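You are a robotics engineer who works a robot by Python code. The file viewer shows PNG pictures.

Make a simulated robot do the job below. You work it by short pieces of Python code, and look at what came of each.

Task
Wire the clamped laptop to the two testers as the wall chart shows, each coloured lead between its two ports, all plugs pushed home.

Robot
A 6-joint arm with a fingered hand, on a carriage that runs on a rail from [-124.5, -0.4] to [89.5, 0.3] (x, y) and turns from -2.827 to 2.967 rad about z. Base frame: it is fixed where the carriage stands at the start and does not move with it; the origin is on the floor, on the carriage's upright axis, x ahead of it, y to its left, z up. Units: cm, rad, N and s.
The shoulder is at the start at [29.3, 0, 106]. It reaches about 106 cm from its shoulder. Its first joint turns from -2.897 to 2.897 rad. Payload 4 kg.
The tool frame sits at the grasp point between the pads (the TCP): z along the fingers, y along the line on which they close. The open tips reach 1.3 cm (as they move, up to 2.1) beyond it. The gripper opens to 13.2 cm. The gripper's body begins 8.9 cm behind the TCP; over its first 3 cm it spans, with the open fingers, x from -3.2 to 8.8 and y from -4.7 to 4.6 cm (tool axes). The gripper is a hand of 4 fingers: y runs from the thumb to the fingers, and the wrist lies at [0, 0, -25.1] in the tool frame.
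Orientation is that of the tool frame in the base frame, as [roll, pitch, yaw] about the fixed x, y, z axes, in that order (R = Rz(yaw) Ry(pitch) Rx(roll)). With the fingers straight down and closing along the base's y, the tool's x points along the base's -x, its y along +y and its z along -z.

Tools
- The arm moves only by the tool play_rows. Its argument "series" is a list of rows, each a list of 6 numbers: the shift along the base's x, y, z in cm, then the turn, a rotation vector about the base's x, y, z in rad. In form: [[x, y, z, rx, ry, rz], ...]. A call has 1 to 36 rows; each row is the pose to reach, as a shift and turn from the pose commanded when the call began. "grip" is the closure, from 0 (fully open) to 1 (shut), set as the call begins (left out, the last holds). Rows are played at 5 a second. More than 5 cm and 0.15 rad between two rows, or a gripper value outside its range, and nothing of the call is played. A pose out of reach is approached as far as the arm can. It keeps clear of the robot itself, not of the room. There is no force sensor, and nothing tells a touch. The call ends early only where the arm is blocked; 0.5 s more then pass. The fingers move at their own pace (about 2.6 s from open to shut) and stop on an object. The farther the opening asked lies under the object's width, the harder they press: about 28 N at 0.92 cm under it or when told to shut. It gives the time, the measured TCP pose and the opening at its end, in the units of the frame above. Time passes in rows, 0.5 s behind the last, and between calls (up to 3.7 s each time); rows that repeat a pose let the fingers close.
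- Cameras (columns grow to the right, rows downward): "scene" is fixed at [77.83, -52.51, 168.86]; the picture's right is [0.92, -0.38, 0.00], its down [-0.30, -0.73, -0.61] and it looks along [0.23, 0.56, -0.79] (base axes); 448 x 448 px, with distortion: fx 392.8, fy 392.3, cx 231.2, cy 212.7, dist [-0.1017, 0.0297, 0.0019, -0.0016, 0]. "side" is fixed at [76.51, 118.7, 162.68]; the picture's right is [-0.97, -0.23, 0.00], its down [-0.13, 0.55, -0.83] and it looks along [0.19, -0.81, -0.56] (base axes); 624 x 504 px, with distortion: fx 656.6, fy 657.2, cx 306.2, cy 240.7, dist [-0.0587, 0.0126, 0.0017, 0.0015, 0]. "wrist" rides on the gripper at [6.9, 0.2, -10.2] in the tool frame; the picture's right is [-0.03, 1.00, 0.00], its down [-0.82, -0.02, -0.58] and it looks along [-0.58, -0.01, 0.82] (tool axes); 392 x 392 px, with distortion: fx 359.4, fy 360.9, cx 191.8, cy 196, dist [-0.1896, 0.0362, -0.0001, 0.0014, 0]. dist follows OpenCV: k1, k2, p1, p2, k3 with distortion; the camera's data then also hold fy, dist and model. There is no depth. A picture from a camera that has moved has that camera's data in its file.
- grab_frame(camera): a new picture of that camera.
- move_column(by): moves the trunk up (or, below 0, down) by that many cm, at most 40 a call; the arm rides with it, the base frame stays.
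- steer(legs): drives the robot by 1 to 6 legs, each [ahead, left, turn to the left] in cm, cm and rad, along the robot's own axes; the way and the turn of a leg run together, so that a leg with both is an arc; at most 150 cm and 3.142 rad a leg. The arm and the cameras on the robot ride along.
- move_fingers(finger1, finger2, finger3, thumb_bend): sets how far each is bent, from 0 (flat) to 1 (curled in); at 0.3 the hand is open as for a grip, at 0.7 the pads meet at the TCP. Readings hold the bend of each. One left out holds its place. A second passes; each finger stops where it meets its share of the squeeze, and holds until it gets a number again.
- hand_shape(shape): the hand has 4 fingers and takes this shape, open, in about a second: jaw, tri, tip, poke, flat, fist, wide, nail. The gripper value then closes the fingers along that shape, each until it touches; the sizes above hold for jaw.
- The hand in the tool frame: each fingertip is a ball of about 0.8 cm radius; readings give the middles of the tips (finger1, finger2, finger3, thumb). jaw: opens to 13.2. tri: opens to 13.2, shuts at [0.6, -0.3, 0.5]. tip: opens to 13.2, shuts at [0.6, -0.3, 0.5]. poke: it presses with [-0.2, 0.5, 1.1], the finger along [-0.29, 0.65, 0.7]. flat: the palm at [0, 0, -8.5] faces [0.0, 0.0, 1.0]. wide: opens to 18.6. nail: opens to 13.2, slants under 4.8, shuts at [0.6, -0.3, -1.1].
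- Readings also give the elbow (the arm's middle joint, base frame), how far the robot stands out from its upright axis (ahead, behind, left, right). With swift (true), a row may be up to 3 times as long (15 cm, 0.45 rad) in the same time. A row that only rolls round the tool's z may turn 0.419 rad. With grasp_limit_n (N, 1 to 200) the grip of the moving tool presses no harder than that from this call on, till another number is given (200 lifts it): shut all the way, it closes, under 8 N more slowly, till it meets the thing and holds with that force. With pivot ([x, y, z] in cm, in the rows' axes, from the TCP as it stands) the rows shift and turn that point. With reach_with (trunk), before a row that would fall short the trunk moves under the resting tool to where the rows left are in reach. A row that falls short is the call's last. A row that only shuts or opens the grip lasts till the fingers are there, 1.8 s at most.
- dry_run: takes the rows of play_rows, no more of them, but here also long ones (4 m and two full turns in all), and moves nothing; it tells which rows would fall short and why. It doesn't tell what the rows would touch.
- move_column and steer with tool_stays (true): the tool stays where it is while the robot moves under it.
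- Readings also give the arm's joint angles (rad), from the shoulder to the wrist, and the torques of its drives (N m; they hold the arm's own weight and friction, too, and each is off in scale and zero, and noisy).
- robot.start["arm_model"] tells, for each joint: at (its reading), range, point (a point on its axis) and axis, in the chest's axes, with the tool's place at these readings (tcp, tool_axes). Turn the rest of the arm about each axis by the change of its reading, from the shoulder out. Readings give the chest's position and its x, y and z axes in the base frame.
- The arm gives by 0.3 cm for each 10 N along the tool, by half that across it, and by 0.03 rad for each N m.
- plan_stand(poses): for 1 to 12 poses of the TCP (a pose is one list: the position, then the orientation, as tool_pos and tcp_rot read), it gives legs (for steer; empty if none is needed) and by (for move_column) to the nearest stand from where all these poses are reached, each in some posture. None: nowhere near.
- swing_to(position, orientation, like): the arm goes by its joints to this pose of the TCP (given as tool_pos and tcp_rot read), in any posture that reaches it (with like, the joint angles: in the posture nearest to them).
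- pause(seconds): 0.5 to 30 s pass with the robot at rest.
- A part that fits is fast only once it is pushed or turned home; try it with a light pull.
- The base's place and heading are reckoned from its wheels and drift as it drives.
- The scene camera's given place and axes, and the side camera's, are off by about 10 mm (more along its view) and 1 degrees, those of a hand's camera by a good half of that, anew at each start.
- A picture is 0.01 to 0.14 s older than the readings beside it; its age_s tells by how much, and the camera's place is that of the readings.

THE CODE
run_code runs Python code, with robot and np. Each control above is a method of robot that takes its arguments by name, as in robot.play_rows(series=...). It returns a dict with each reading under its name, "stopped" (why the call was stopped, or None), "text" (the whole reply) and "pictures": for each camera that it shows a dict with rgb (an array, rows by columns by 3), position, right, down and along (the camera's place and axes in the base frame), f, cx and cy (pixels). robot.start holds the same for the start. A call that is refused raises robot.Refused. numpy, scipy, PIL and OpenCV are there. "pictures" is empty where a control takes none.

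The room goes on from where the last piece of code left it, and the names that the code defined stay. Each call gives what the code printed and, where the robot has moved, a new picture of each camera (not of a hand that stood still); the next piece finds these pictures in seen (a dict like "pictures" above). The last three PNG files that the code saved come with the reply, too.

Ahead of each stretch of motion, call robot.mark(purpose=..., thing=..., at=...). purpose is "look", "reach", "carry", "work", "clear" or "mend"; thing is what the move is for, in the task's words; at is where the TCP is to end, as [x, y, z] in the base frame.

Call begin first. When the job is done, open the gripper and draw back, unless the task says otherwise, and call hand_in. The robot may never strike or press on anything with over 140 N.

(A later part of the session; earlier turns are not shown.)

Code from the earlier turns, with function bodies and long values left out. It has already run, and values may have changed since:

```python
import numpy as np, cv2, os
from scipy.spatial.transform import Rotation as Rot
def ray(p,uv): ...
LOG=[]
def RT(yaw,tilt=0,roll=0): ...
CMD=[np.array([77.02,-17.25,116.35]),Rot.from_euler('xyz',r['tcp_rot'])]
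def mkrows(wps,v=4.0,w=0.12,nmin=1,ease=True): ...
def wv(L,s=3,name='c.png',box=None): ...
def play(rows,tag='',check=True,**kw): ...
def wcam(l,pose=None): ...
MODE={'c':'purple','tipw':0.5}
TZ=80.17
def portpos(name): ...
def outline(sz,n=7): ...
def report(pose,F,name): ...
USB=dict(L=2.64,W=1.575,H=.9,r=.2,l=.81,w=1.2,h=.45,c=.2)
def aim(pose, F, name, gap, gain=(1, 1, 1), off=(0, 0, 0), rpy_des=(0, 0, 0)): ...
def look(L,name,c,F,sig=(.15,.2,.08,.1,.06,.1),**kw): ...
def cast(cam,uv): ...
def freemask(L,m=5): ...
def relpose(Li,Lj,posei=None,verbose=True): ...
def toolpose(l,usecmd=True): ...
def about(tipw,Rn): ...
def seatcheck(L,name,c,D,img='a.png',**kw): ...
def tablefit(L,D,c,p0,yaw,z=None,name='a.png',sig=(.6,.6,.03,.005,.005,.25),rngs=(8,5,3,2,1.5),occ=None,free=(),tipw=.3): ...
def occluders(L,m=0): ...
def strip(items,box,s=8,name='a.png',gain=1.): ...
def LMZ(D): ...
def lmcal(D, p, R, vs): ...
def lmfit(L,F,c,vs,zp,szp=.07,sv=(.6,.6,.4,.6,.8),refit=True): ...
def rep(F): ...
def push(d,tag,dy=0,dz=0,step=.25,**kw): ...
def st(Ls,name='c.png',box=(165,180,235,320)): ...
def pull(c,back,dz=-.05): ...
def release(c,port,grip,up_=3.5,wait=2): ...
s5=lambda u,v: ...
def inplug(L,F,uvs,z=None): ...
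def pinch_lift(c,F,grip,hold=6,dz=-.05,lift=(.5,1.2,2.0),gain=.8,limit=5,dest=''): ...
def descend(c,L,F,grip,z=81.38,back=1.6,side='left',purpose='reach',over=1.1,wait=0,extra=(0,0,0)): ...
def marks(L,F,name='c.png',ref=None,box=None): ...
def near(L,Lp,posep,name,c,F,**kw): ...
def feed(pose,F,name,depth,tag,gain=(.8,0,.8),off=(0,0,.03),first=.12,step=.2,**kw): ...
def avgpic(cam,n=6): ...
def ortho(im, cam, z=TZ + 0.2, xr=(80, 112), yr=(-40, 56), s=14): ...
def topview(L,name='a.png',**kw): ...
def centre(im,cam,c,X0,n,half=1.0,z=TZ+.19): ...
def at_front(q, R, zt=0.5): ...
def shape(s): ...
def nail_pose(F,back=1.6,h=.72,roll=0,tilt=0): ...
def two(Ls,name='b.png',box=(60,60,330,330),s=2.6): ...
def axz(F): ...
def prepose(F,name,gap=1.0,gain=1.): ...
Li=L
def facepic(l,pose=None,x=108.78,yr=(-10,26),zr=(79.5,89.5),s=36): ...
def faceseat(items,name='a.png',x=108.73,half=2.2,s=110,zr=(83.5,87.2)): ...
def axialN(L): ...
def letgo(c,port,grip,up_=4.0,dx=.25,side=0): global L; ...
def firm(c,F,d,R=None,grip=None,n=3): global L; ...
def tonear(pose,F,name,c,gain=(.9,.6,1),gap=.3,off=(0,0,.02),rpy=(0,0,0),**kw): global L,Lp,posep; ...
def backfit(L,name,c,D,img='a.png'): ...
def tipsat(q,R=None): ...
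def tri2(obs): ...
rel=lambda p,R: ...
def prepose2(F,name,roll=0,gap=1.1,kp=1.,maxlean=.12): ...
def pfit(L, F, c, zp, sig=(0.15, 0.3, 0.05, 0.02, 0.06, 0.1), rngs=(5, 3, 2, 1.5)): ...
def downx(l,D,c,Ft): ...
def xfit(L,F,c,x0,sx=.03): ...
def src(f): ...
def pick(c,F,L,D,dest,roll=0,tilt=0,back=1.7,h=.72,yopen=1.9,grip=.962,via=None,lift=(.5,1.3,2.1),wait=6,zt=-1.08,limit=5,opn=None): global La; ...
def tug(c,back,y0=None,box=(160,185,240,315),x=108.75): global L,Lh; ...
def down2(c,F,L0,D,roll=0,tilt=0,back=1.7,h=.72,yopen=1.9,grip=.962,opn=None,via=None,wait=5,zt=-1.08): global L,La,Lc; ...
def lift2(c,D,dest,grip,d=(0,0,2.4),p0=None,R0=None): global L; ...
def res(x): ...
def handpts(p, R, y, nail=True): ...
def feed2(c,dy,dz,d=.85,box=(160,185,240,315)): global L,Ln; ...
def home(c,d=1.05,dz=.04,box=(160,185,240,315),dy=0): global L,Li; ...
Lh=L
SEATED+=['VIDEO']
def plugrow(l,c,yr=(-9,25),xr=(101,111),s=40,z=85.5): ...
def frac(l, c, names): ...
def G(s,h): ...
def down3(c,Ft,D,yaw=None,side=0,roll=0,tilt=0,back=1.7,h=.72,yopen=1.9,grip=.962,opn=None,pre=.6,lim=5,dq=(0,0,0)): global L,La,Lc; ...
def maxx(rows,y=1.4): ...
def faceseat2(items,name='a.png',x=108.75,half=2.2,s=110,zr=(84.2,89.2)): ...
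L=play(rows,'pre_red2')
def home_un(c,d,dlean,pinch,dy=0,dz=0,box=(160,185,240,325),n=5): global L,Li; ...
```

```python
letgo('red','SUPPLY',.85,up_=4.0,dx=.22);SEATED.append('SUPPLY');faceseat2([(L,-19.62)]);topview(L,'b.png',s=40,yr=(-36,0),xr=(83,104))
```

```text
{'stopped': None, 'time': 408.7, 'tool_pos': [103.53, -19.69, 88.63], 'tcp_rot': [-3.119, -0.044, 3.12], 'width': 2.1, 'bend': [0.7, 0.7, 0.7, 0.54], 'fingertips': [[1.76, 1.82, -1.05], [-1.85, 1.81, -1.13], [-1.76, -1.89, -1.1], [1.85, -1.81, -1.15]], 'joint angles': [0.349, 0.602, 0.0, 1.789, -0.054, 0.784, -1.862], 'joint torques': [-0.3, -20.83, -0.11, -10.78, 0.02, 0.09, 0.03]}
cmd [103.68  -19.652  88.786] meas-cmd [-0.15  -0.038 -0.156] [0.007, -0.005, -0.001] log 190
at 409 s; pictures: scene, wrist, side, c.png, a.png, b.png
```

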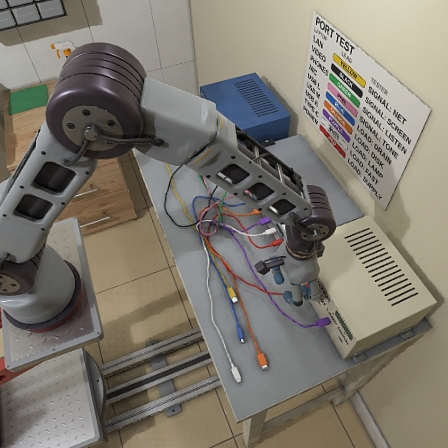

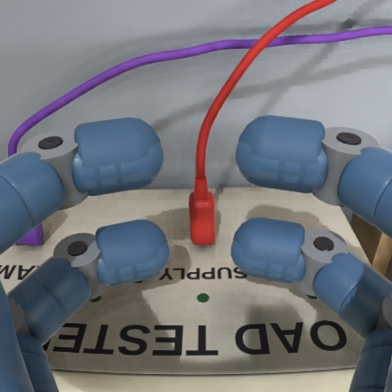

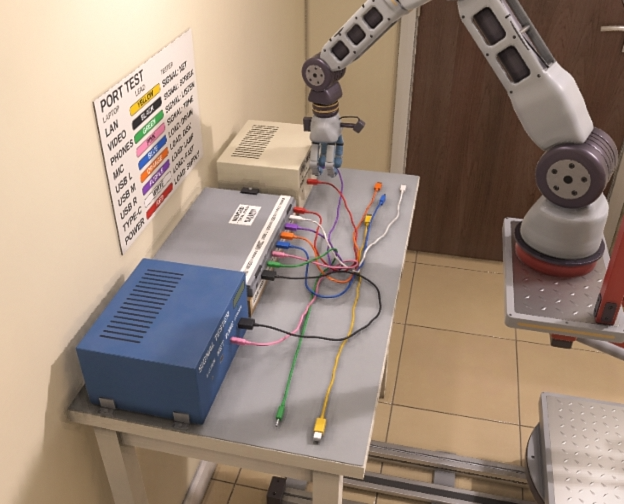

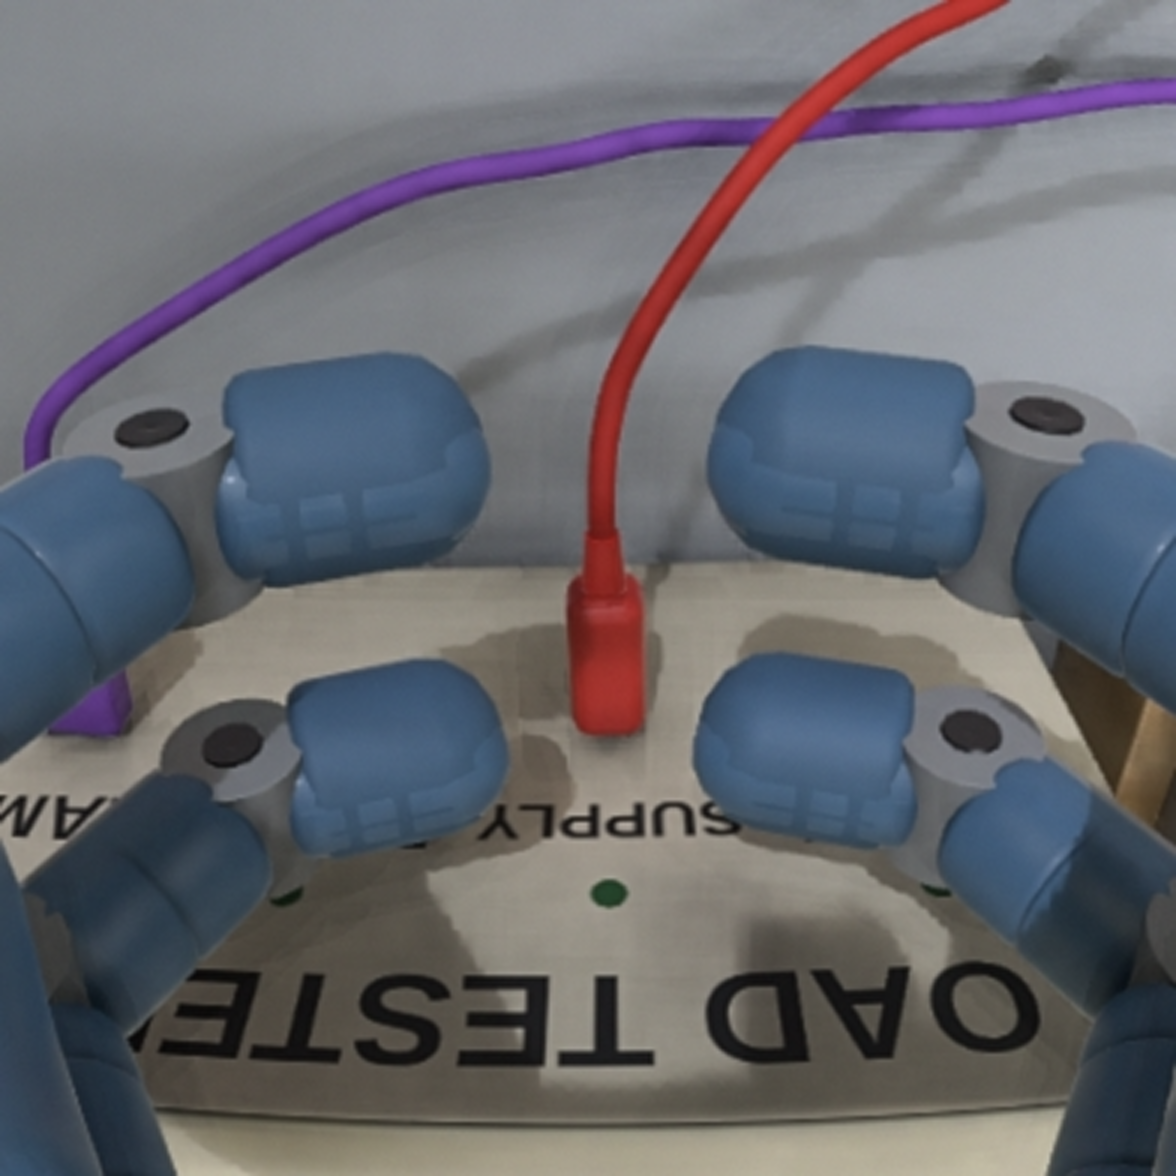

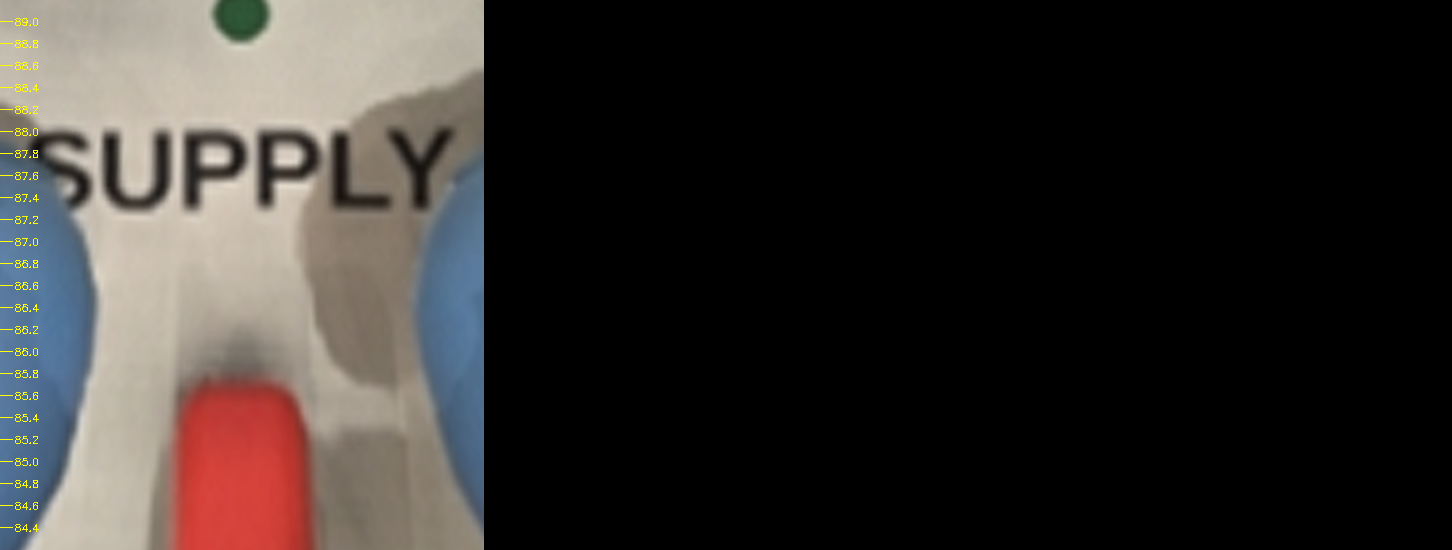

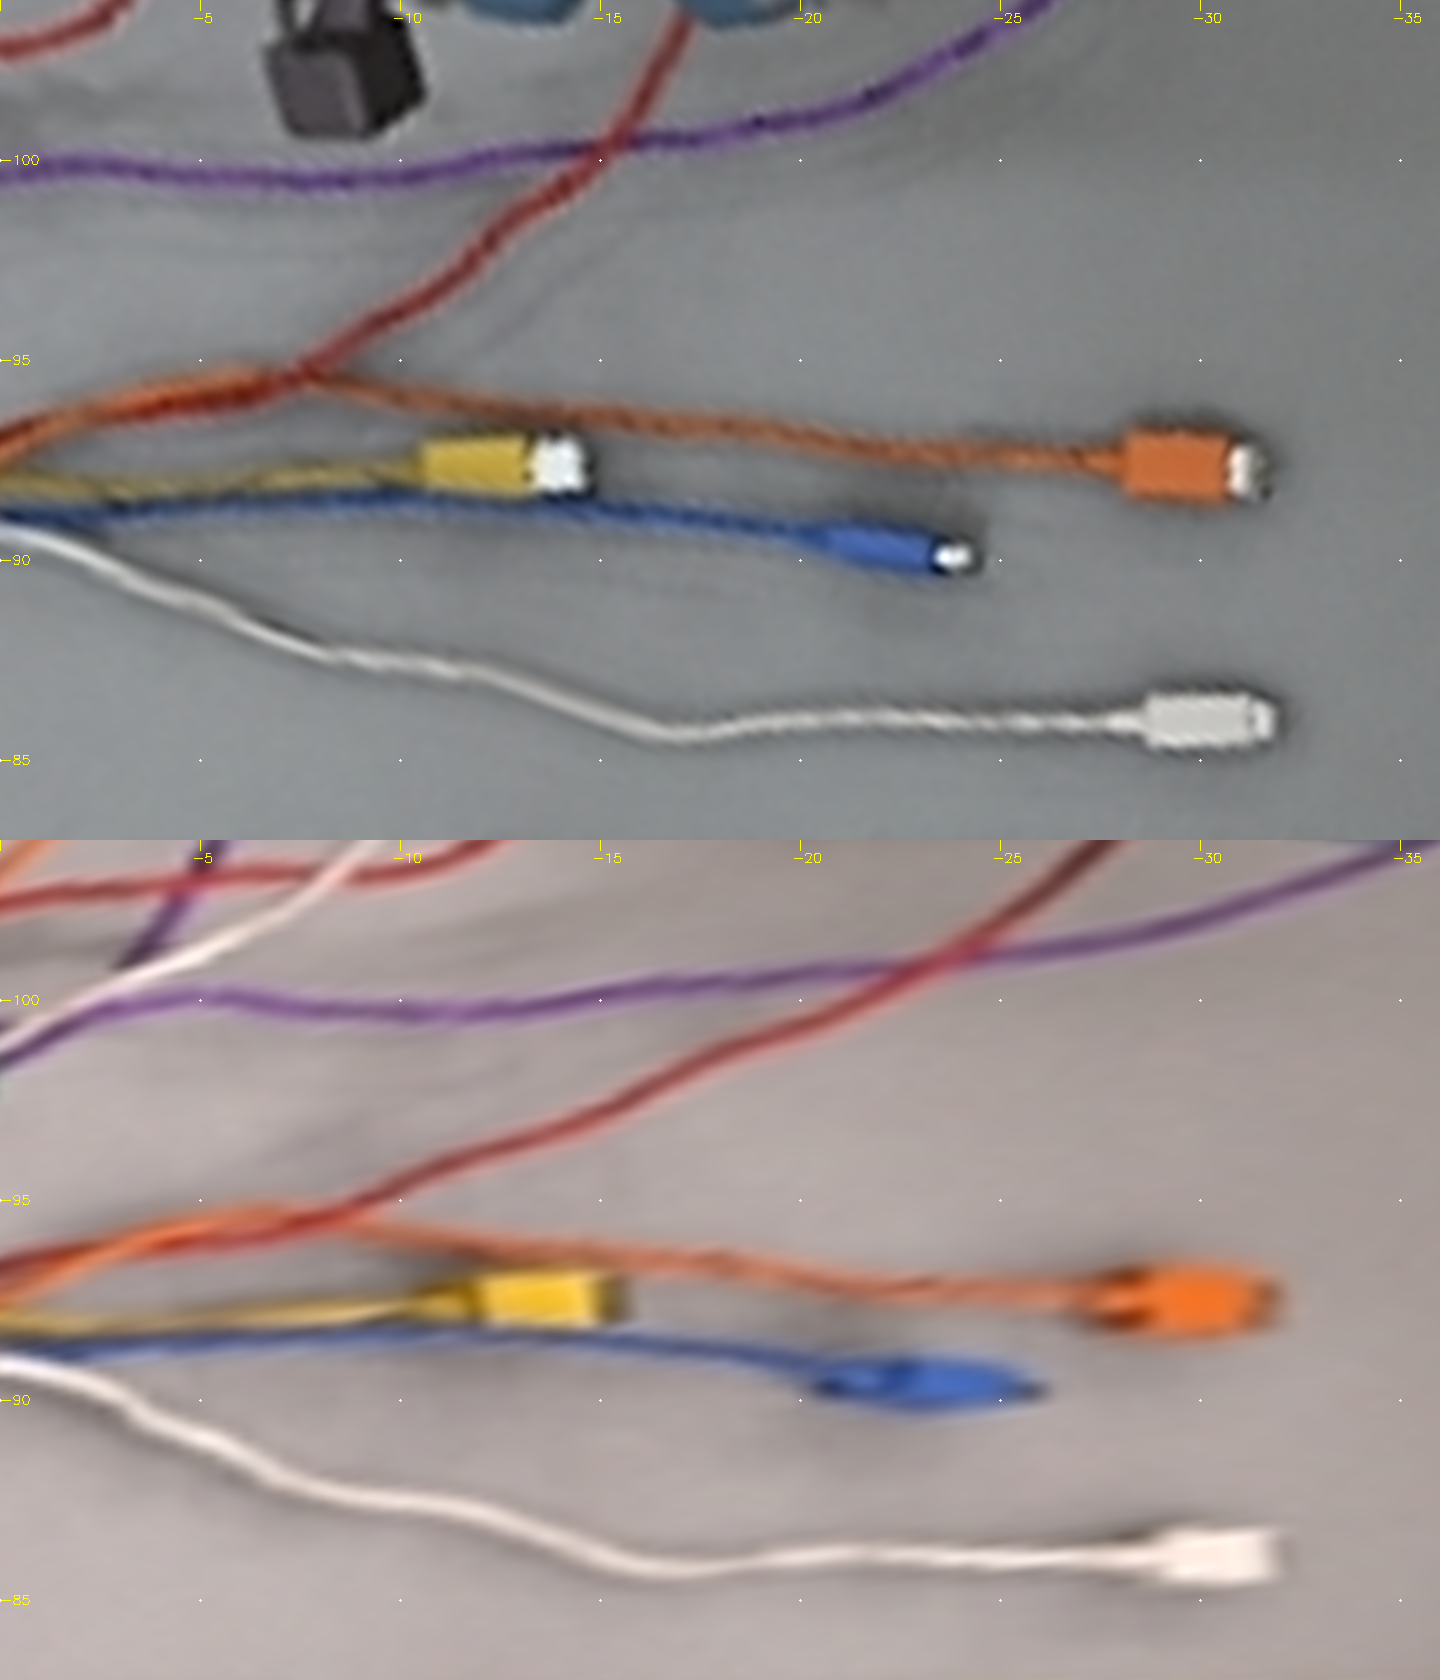

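```python
yaw=-1.61;R=RT(yaw,0,-.04);g=at_front([92.35,-29.25,TZ+3.5],R,-1.08)
wps=[([100.2,-21.5,88.8],RT(-.35)),([94.6,-25.6,86.2],RT(-1.2,0,-.03)),(g,R)]
rows=mkrows(wps,v=3,w=.14);print(maxx(rows,1.8),g)
robot.mark(purpose='reach',thing='orange lead, free plug',at=(g+[0,0,-2.7]).tolist())
L=play(rows,'hover_orange2',grip=.81)
Ft=tablefit(L,USB,'orange',[92.3,-30.9],yaw);wv(L)
```

```text
[105.5 104.8 103.5 102.8 103.  102.5 102.1 101.6 101.  100.3  99.6  98.8  98.2  98. ] [ 92.377 -27.45   82.591]
{'stopped': None, 'time': 412.0, 'tool_pos': [92.45, -27.32, 82.53], 'tcp_rot': [-3.106, 0.002, 1.534], 'width': 2.42, 'bend': [0.68, 0.68, 0.68, 0.51], 'fingertips': [[1.77, 2.05, -1.07], [-1.84, 1.96, -1.14], [-1.81, -2.06, -1.1], [1.91, -2.1, -1.13]], 'joint angles': [0.588, 0.607, 0.0, 2.023, -0.04, 0.543, -0.518], 'joint torques': [-0.41, -19.75, -0.24, -7.48, -0.03, -0.12, -0.03]}
cmd [ 92.377 -27.45   82.591] meas-cmd [ 0.073  0.13  -0.061] [-0.002, -0.004, 0.002] log 191
{'L': 2.64, 'W': 1.575, 'H': 0.9, 'r': 0.2, 'l': 0.81, 'w': 1.2, 'h': 0.45, 'c': 0.2} p [ 92.356 -30.745  80.639] rpy [ 0.    -0.001 -1.637] sd [0.023 0.01  0.026 0.005 0.005 0.006] rms 0.21
at 412 s; pictures: scene, wrist, side, a.png, c.png
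```

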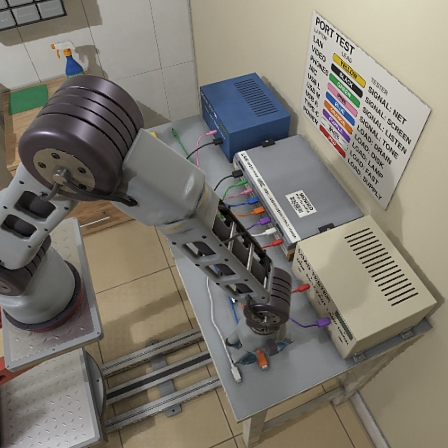

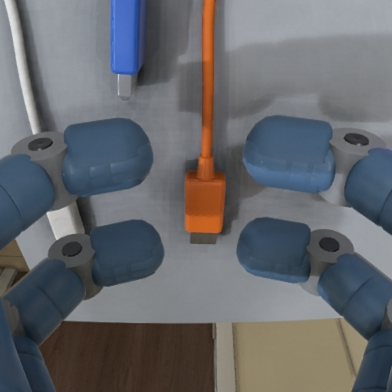

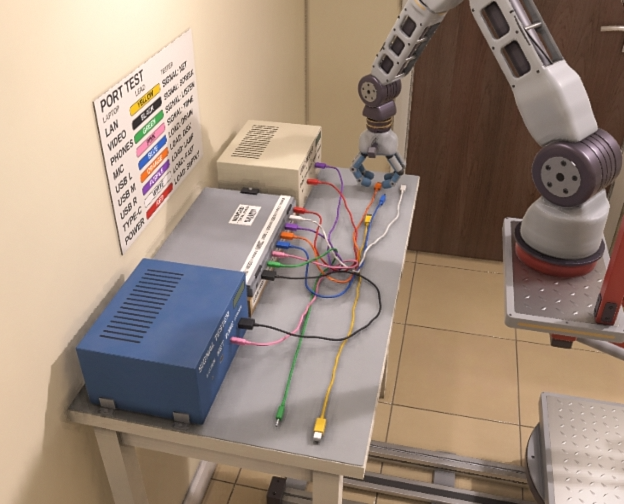

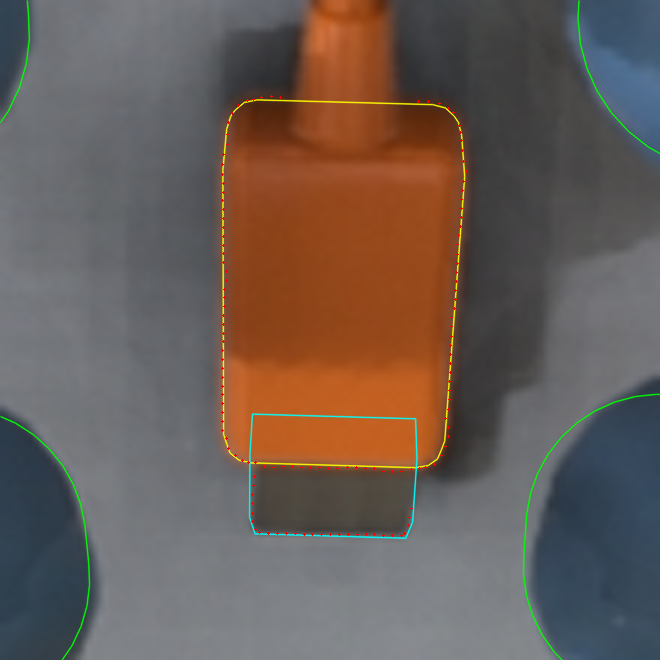

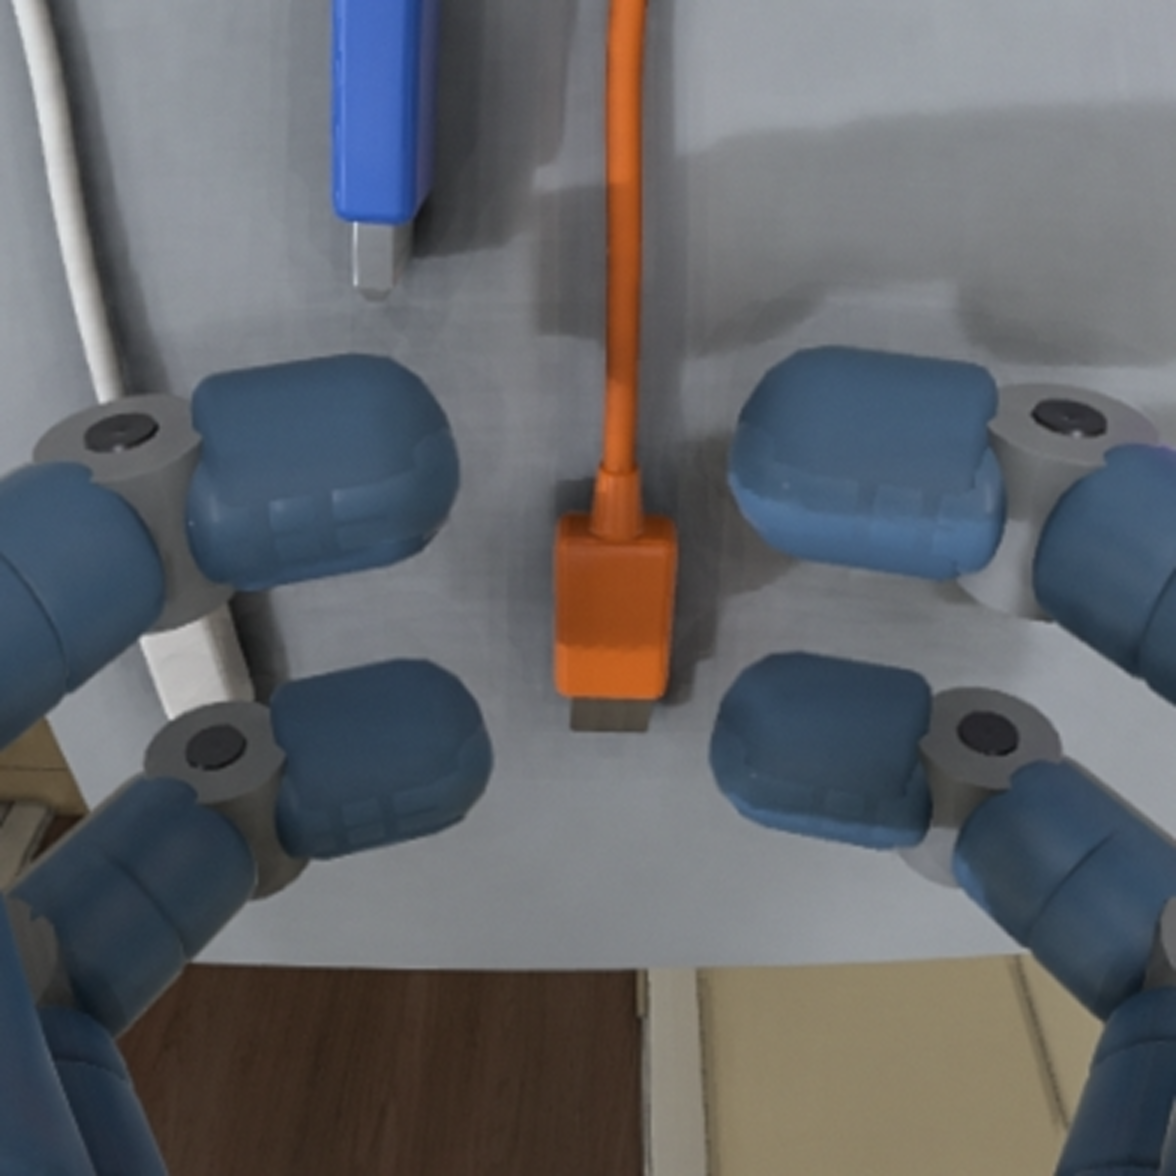

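```python
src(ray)
cam=wcam(L)
def onz(cam,uv,z):
    d=ray(cam,uv);d=np.array(d).reshape(-1)[:3];return cam['position']+d*(z-cam['position'][2])/d[2]
print(onz(cam,[373/3,298/3],TZ+1.3),onz(cam,[373/3,222/3],TZ+1.5),onz(cam,[378/3,2/3],TZ+1.575))
R=RT(Ft['yaw'],0,-.04);d=np.array([np.cos(Ft['yaw']),np.sin(Ft['yaw']),0]);q=Ft['p']-1.65*d;q[2]=TZ+.8
print(handpts(at_front(q,R,-1.08),R,2.05)[:,:2])
```

```text
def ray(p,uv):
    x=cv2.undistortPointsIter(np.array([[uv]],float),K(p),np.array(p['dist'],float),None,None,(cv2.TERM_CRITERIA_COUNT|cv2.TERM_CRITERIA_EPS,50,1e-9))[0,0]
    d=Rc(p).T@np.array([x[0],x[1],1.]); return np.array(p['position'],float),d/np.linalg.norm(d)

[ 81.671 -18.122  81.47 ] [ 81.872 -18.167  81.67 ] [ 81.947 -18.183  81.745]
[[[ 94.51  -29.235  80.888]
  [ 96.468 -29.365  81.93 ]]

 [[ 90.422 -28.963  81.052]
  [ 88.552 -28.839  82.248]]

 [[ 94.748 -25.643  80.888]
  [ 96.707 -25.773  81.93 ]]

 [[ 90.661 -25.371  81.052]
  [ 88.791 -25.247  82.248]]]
at 412 s; pictures: none, as the robot has not moved
```

```python
def onz(cam,uv,z):
    o,d=ray(cam,uv);return o+d*(z-o[2])/d[2]
print(onz(cam,[373/3,298/3],TZ+1.3),onz(cam,[373/3,222/3],TZ+1.5),onz(cam,[378/3,2/3],TZ+1.575))
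```

```text
[ 90.025 -24.546  81.47 ] [ 90.198 -23.648  81.67 ] [ 90.555 -21.477  81.745]
at 412 s; pictures: none, as the robot has not moved
```

```python
F=down3('orange',Ft,USB,yaw=Ft['yaw']+.02,roll=-.04,yopen=2.05,h=.72,back=1.6)
```

```text
{'stopped': None, 'time': 413.5, 'tool_pos': [92.5, -27.29, 79.91], 'tcp_rot': [-3.105, 0.002, 1.527], 'width': 2.42, 'bend': [0.68, 0.68, 0.68, 0.51], 'fingertips': [[1.77, 2.05, -1.07], [-1.84, 1.96, -1.14], [-1.81, -2.06, -1.1], [1.91, -2.1, -1.13]], 'joint angles': [0.588, 0.663, 0.0, 2.019, -0.044, 0.49, -0.506], 'joint torques': [-0.18, -20.51, -0.41, -6.92, -0.01, -0.1, 0.06]}
cmd [ 92.509 -27.429  79.863] meas-cmd [-0.009  0.139  0.047] [-0.002, -0.003, 0.003] log 192
{'stopped': None, 'time': 416.2, 'tool_pos': [92.51, -27.37, 79.92], 'tcp_rot': [-3.105, 0.004, 1.527], 'width': 0.62, 'bend': [0.75, 0.72, 0.72, 0.87], 'fingertips': [[1.79, 0.74, -1.28], [-1.72, 1.44, -1.06], [-1.88, -1.25, -0.93], [1.94, -0.9, -1.22]], 'joint angles': [0.588, 0.663, 0.0, 2.019, -0.045, 0.49, -0.504], 'joint torques': [-0.5, -19.98, -0.13, -6.8, -0.06, 0.02, 0.05]}
cmd [ 92.509 -27.429  79.815] meas-cmd [0.001 0.059 0.105] [-0.004, -0.003, 0.003] log 193
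in hand p [-3.302  0.033 -0.785] rpy(level hand) [0.028 0.011 0.005] sd [0.053 0.015 0.044 0.021 0.016 0.008] rms 0.21
axis z -0.8010951869915744
at 416 s; pictures: scene, wrist, side, b.png, a.png
```

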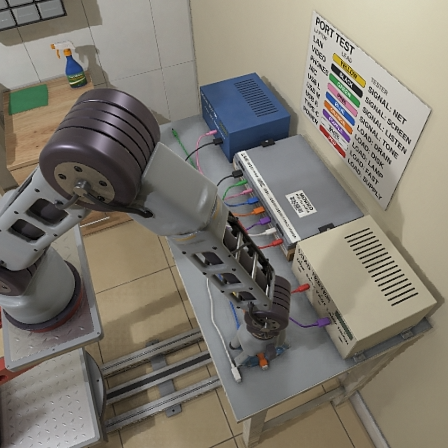

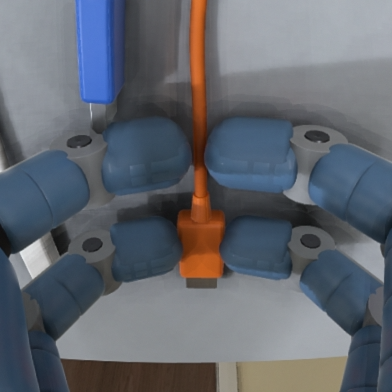

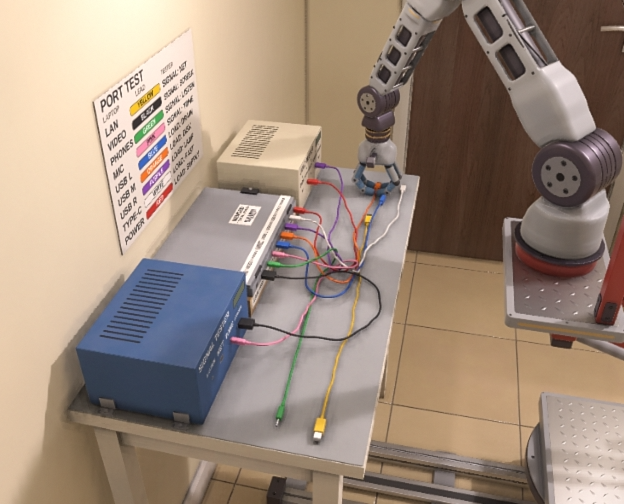

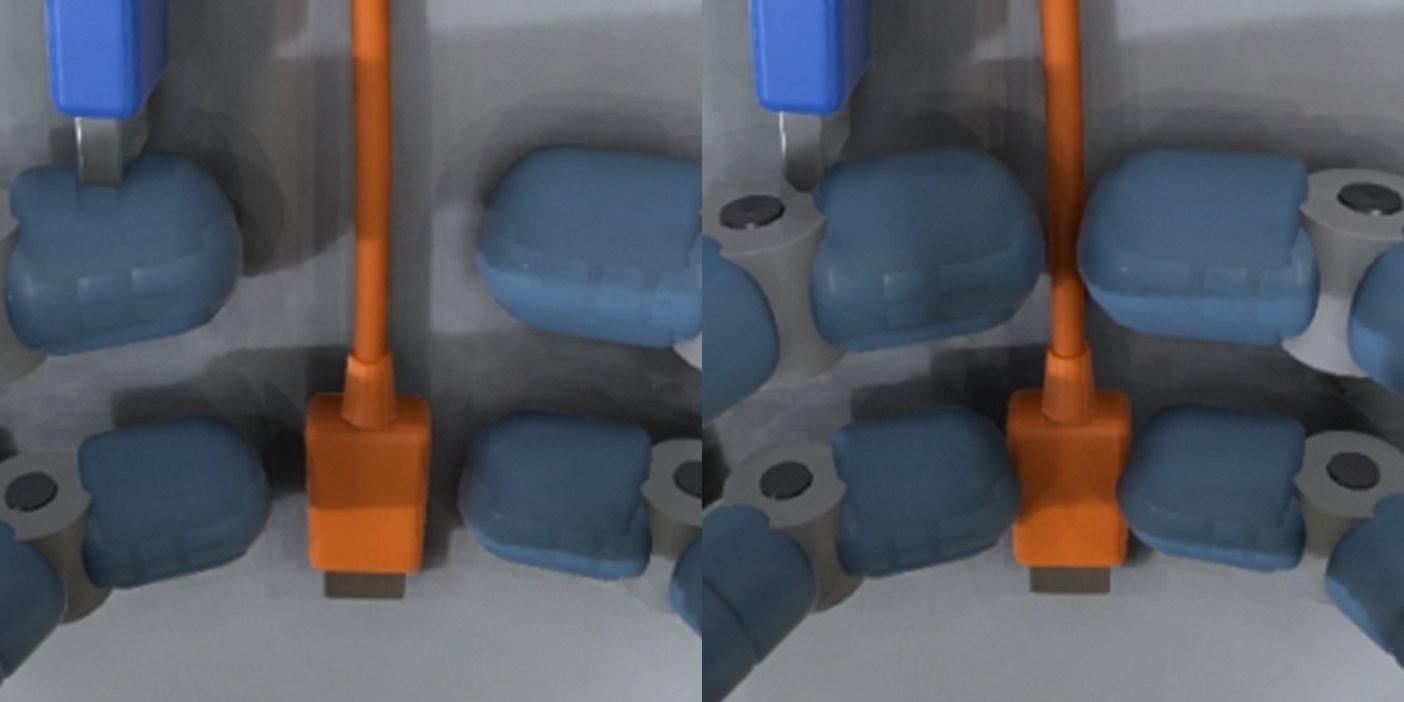

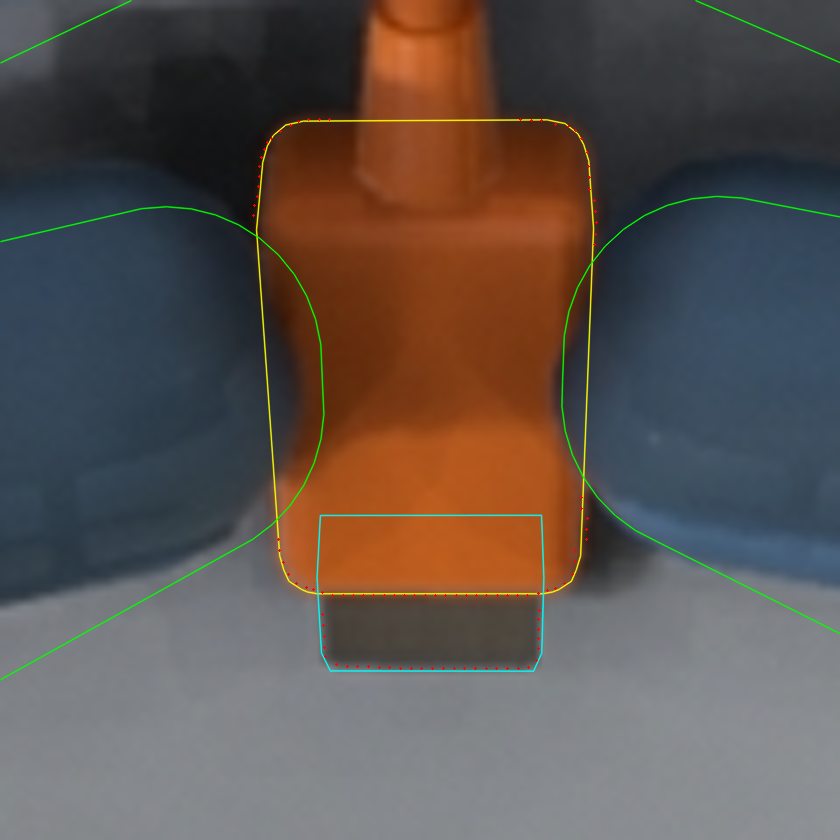

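```python
F=lift2('orange',USB,'DISK',.962,d=(.6,0,2.6),p0=[-3.4,0.03,-.72],R0=F['R']);marks(L,F,ref=LOG[174])
```

```text
{'stopped': None, 'time': 417.8, 'tool_pos': [93.11, -27.36, 82.45], 'tcp_rot': [-3.105, 0.002, 1.527], 'width': 0.61, 'bend': [0.73, 0.72, 0.72, 0.59], 'fingertips': [[1.8, 0.93, -1.12], [-1.77, 1.3, -0.89], [-1.78, -1.38, -0.91], [1.87, -1.1, -1.1]], 'joint angles': [0.581, 0.618, 0.0, 2.004, -0.038, 0.55, -0.503], 'joint torques': [-0.41, -19.65, -0.17, -8.58, 0.15, 0.07, -0.07]}
cmd [ 93.109 -27.429  82.415] meas-cmd [0.001 0.069 0.035] [-0.002, -0.003, 0.003] log 194
in hand p [-3.434 -0.025 -0.58 ] rpy(level hand) [ 0.039 -0.001 -0.008] sd [0.041 0.011 0.037 0.02  0.011 0.006] rms 0.26
axis z -0.5787025146998568
model marks [195.412 220.628 275.845 286.846 208.705]
at 418 s; pictures: scene, wrist, side, b.png, a.png, c.png
```

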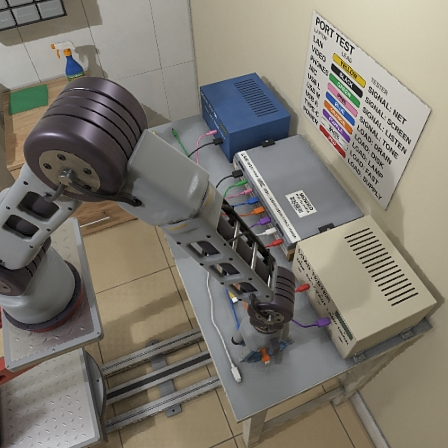

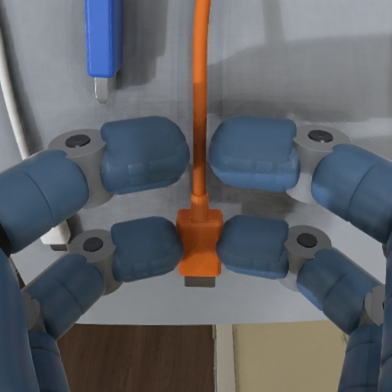

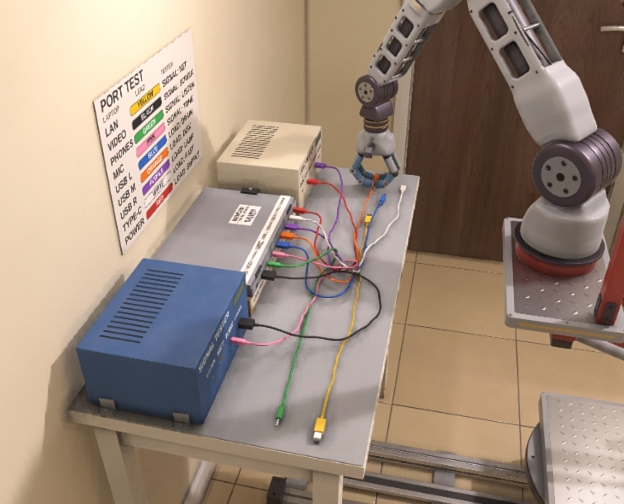

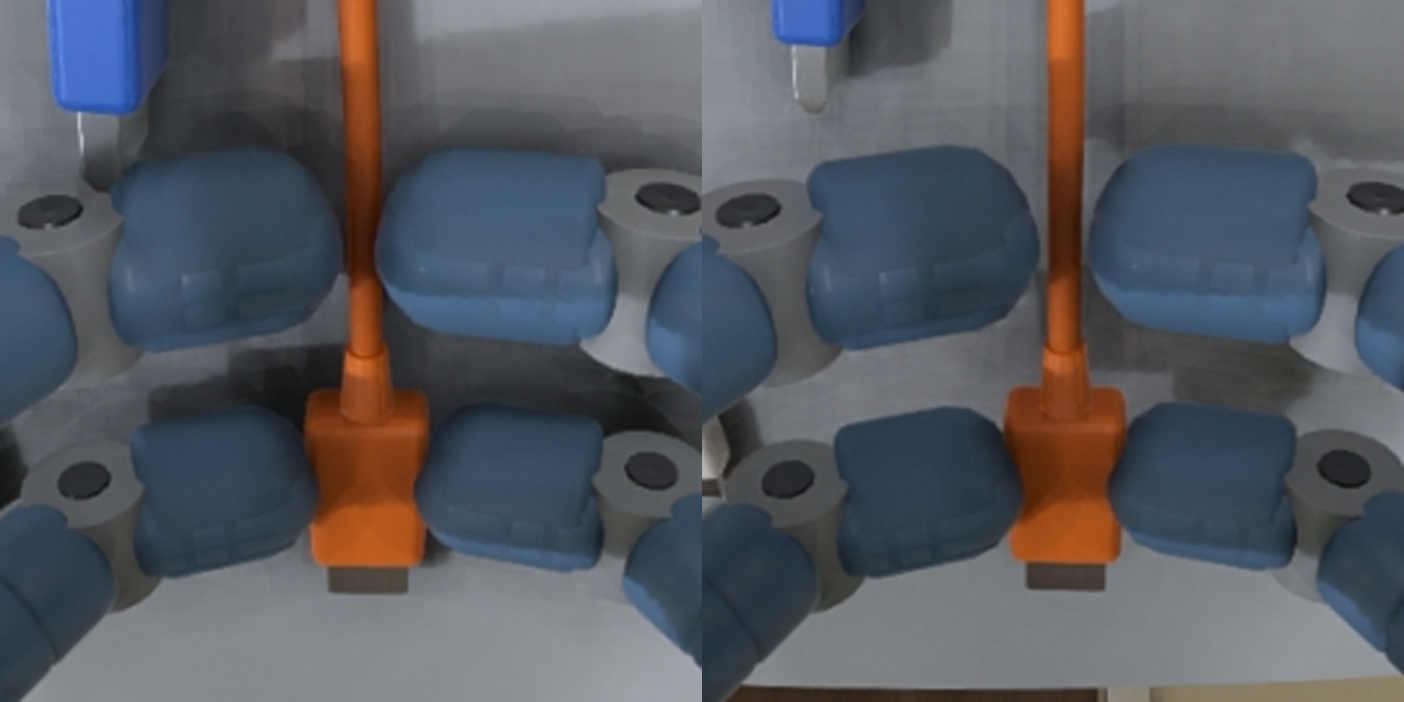

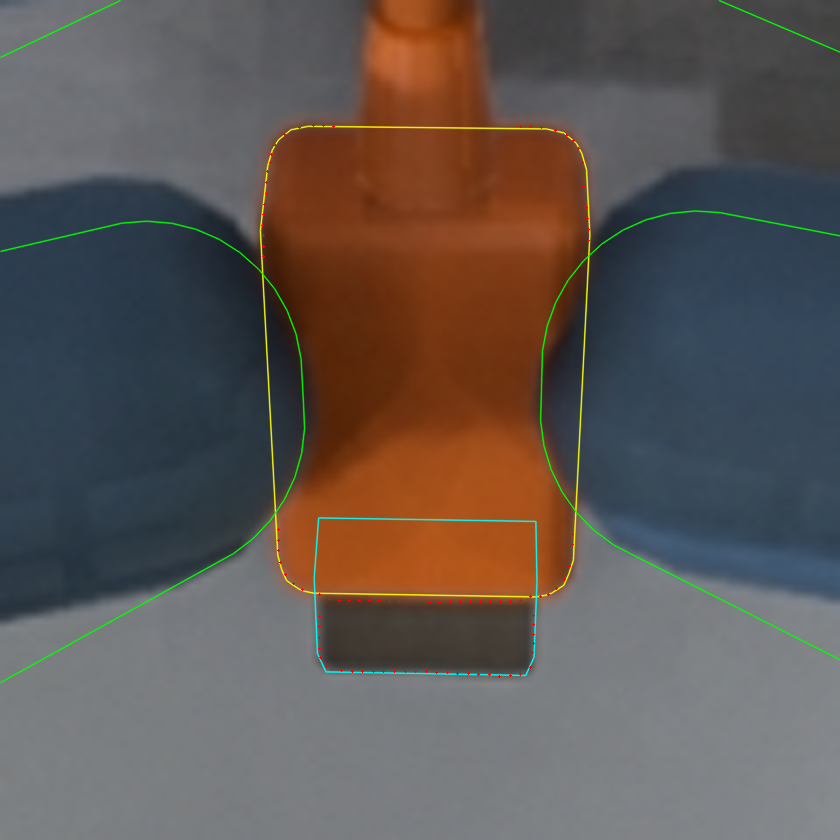

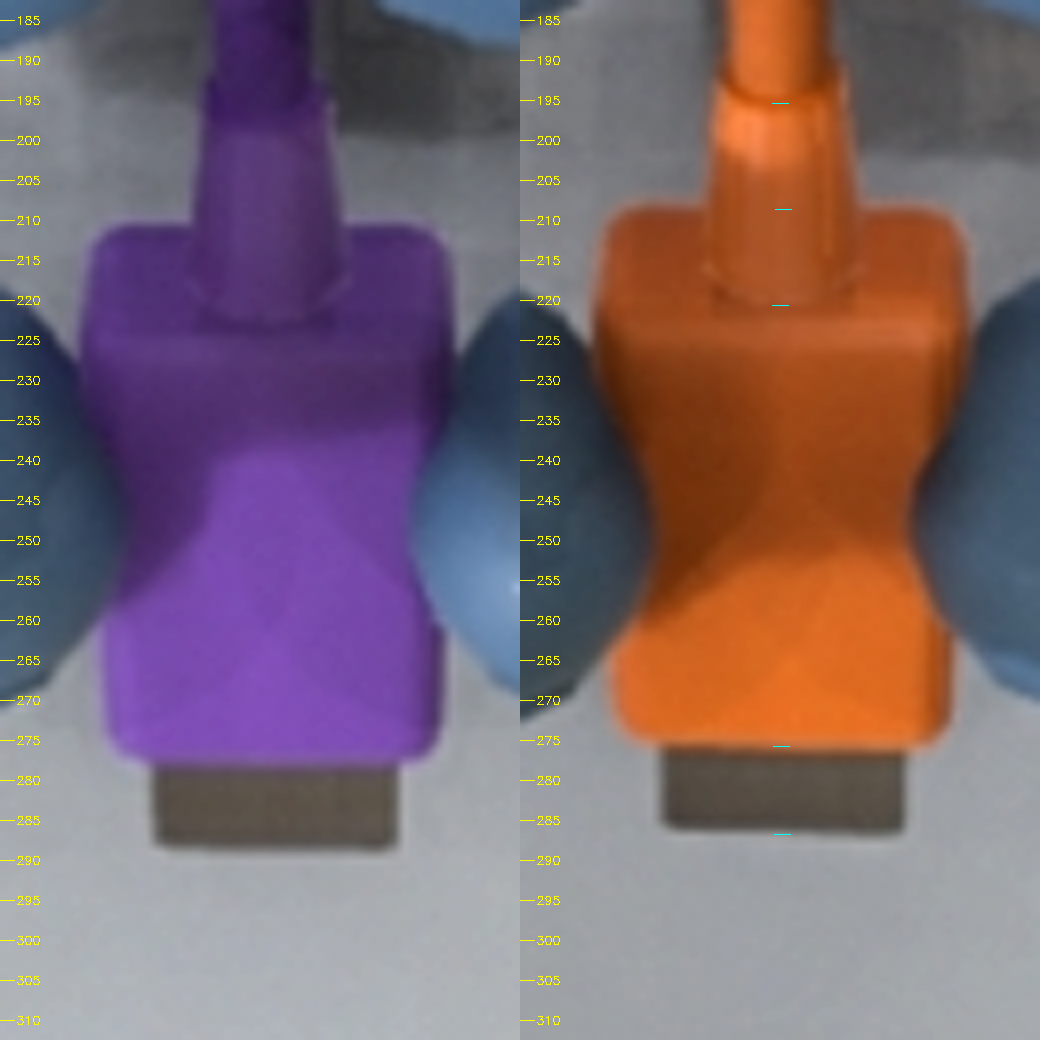

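```python
p1,R1=prepose2(F,'DISK',roll=-.04,gap=1.2,kp=0,maxlean=.02);R1=Rot.from_euler('y',.015)*R1
wps=[([97.3,-25.8,86.3],RT(-1.3,0,-.04)),([100.0,-21,88.2],RT(-.7,0,-.04)),([101.6,-16,87.0],RT(-.12,0,-.04)),(p1+[0,0,.06],R1)]
rows=mkrows(wps,v=2.5,w=.13);print(maxx(rows),p1)
L=play(rows,'pre_orange2');MODE['tipw']=.15
pose,F=look(L,'DISK','orange',F,skip=SEATED)
```

```text
[ 99.  100.6 102.3 103.2 103.9 104.3 104.5 104.7 104.7 104.5 104.2 104.  104.  104.7 105.3] [103.306 -15.046  84.709]
{'stopped': None, 'time': 421.3, 'tool_pos': [103.25, -14.89, 84.67], 'tcp_rot': [-3.107, -0.015, -3.131], 'width': 0.62, 'bend': [0.73, 0.72, 0.72, 0.59], 'fingertips': [[1.8, 0.93, -1.12], [-1.75, 1.29, -0.92], [-1.78, -1.35, -1.01], [1.87, -1.1, -1.1]], 'joint angles': [0.271, 0.627, 0.0, 1.89, -0.063, 0.63, -1.803], 'joint torques': [0.07, -20.82, -0.22, -8.83, 0.09, -0.03, -0.01]}
cmd [103.306 -15.046  84.769] meas-cmd [-0.056  0.156 -0.099] [0.005, -0.0, 0.003] log 195
in hand p [-3.482 -0.004 -0.63 ] rpy(level hand) [ 0.044 -0.027  0.002] sd [0.049 0.016 0.038 0.019 0.018 0.008] rms 0.15
port fit: tool [103.234 -15.044  84.655] shift [ 0.001 -0.061 -0.051] sd [0.073 0.015 0.058] rot [ 0.  0. -0.] dsize [0.003 0.003] n 22 rms 0.18
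tip - port [-1.215  0.043 -0.017] plug rpy [ 0.011 -0.012  0.014] body front - face -2.03
at 422 s; pictures: scene, wrist, side, a.png, b.png
```

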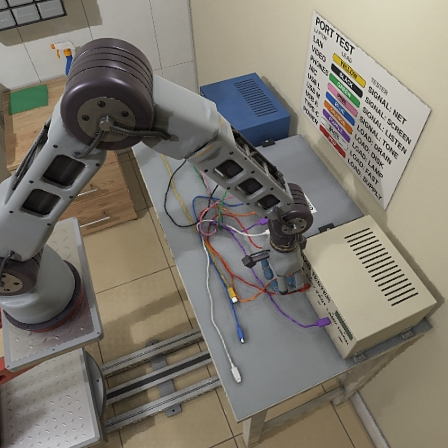

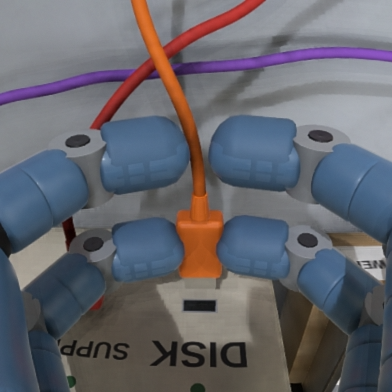

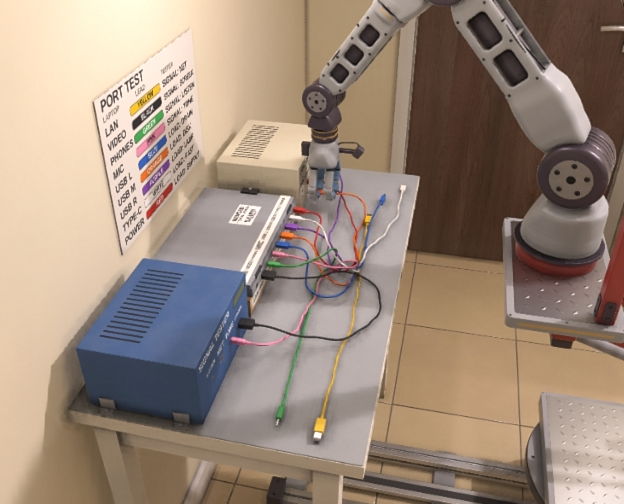

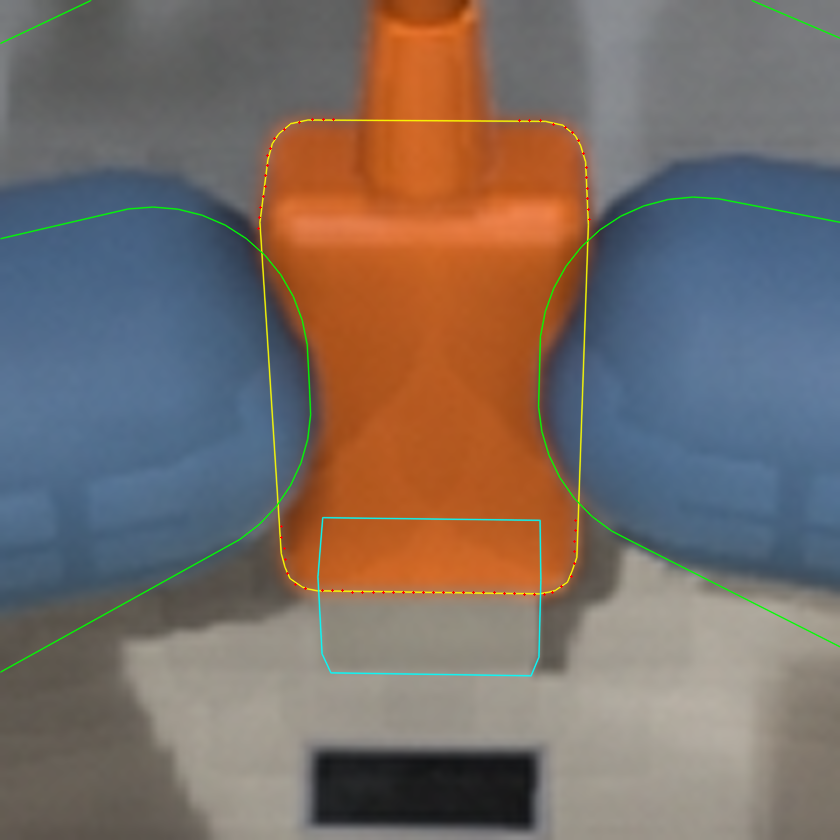

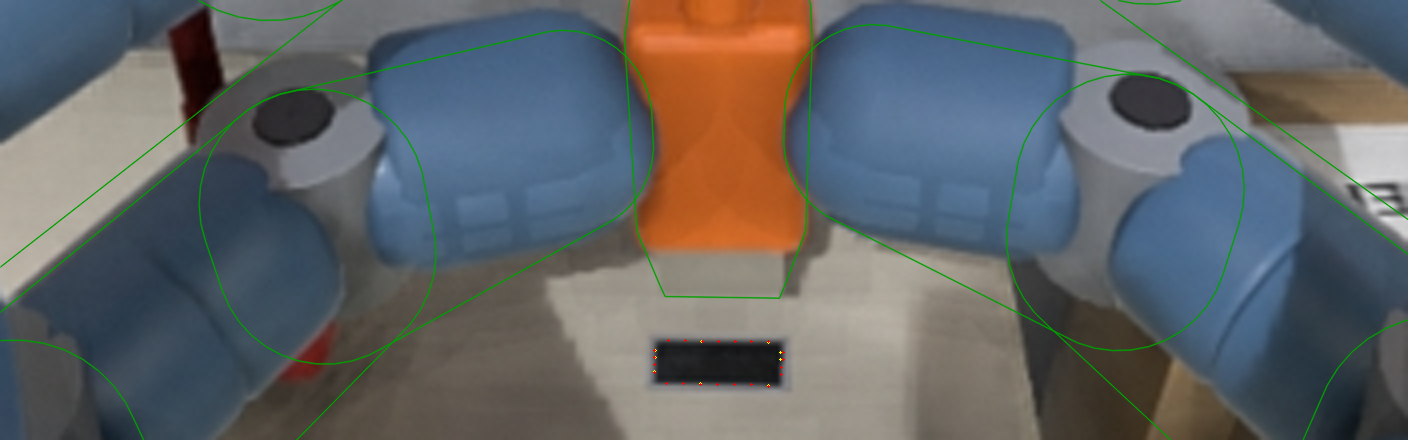

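```python
pose,F=tonear(pose,F,'DISK','orange',gain=(.5,.5,1),gap=.31,off=(0,0,.02),skip=SEATED)
```

```text
{'stopped': None, 'time': 422.6, 'tool_pos': [104.19, -15.03, 84.92], 'tcp_rot': [-3.097, -0.016, -3.14], 'width': 0.62, 'bend': [0.73, 0.72, 0.72, 0.59], 'fingertips': [[1.8, 0.93, -1.12], [-1.75, 1.29, -0.92], [-1.78, -1.35, -1.01], [1.87, -1.1, -1.1]], 'joint angles': [0.262, 0.639, 0.0, 1.859, -0.075, 0.649, -1.775], 'joint torques': [0.06, -20.85, -0.05, -8.85, -0.04, -0.09, 0.02]}
cmd [104.207 -15.031  84.833] meas-cmd [-0.017  0.001  0.087] [0.001, -0.005, 0.008] log 196
in hand p [-3.484 -0.003 -0.635] rpy(level hand) [ 0.049 -0.03   0.004] sd [0.023 0.018 0.019 0.021 0.012 0.009] rms 0.18
pic move [ 0.968 -0.011 -0.002] [ 0.027 -0.046  0.007] | read move [ 0.98  -0.016  0.176] [-0.009  0.001 -0.01 ] n 2069 rms 1.13
tip - port [-0.278  0.048  0.187] plug rpy [ 0.042 -0.061  0.023] body front - face -1.09
port fit: tool [104.154 -15.082  84.798] shift [-0.058 -0.083 -0.084] sd [0.074 0.017 0.063] rot [ 0.  0. -0.] dsize [0.001 0.   ] n 11 rms 0.21
tip - port [-0.292 -0.027  0.128] plug rpy [ 0.006 -0.014  0.007] body front - face -1.10
model marks [195.645 221.16  277.616 289.121 209.792]
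at 423 s; pictures: scene, wrist, side, a.png, b.png, c.png
```

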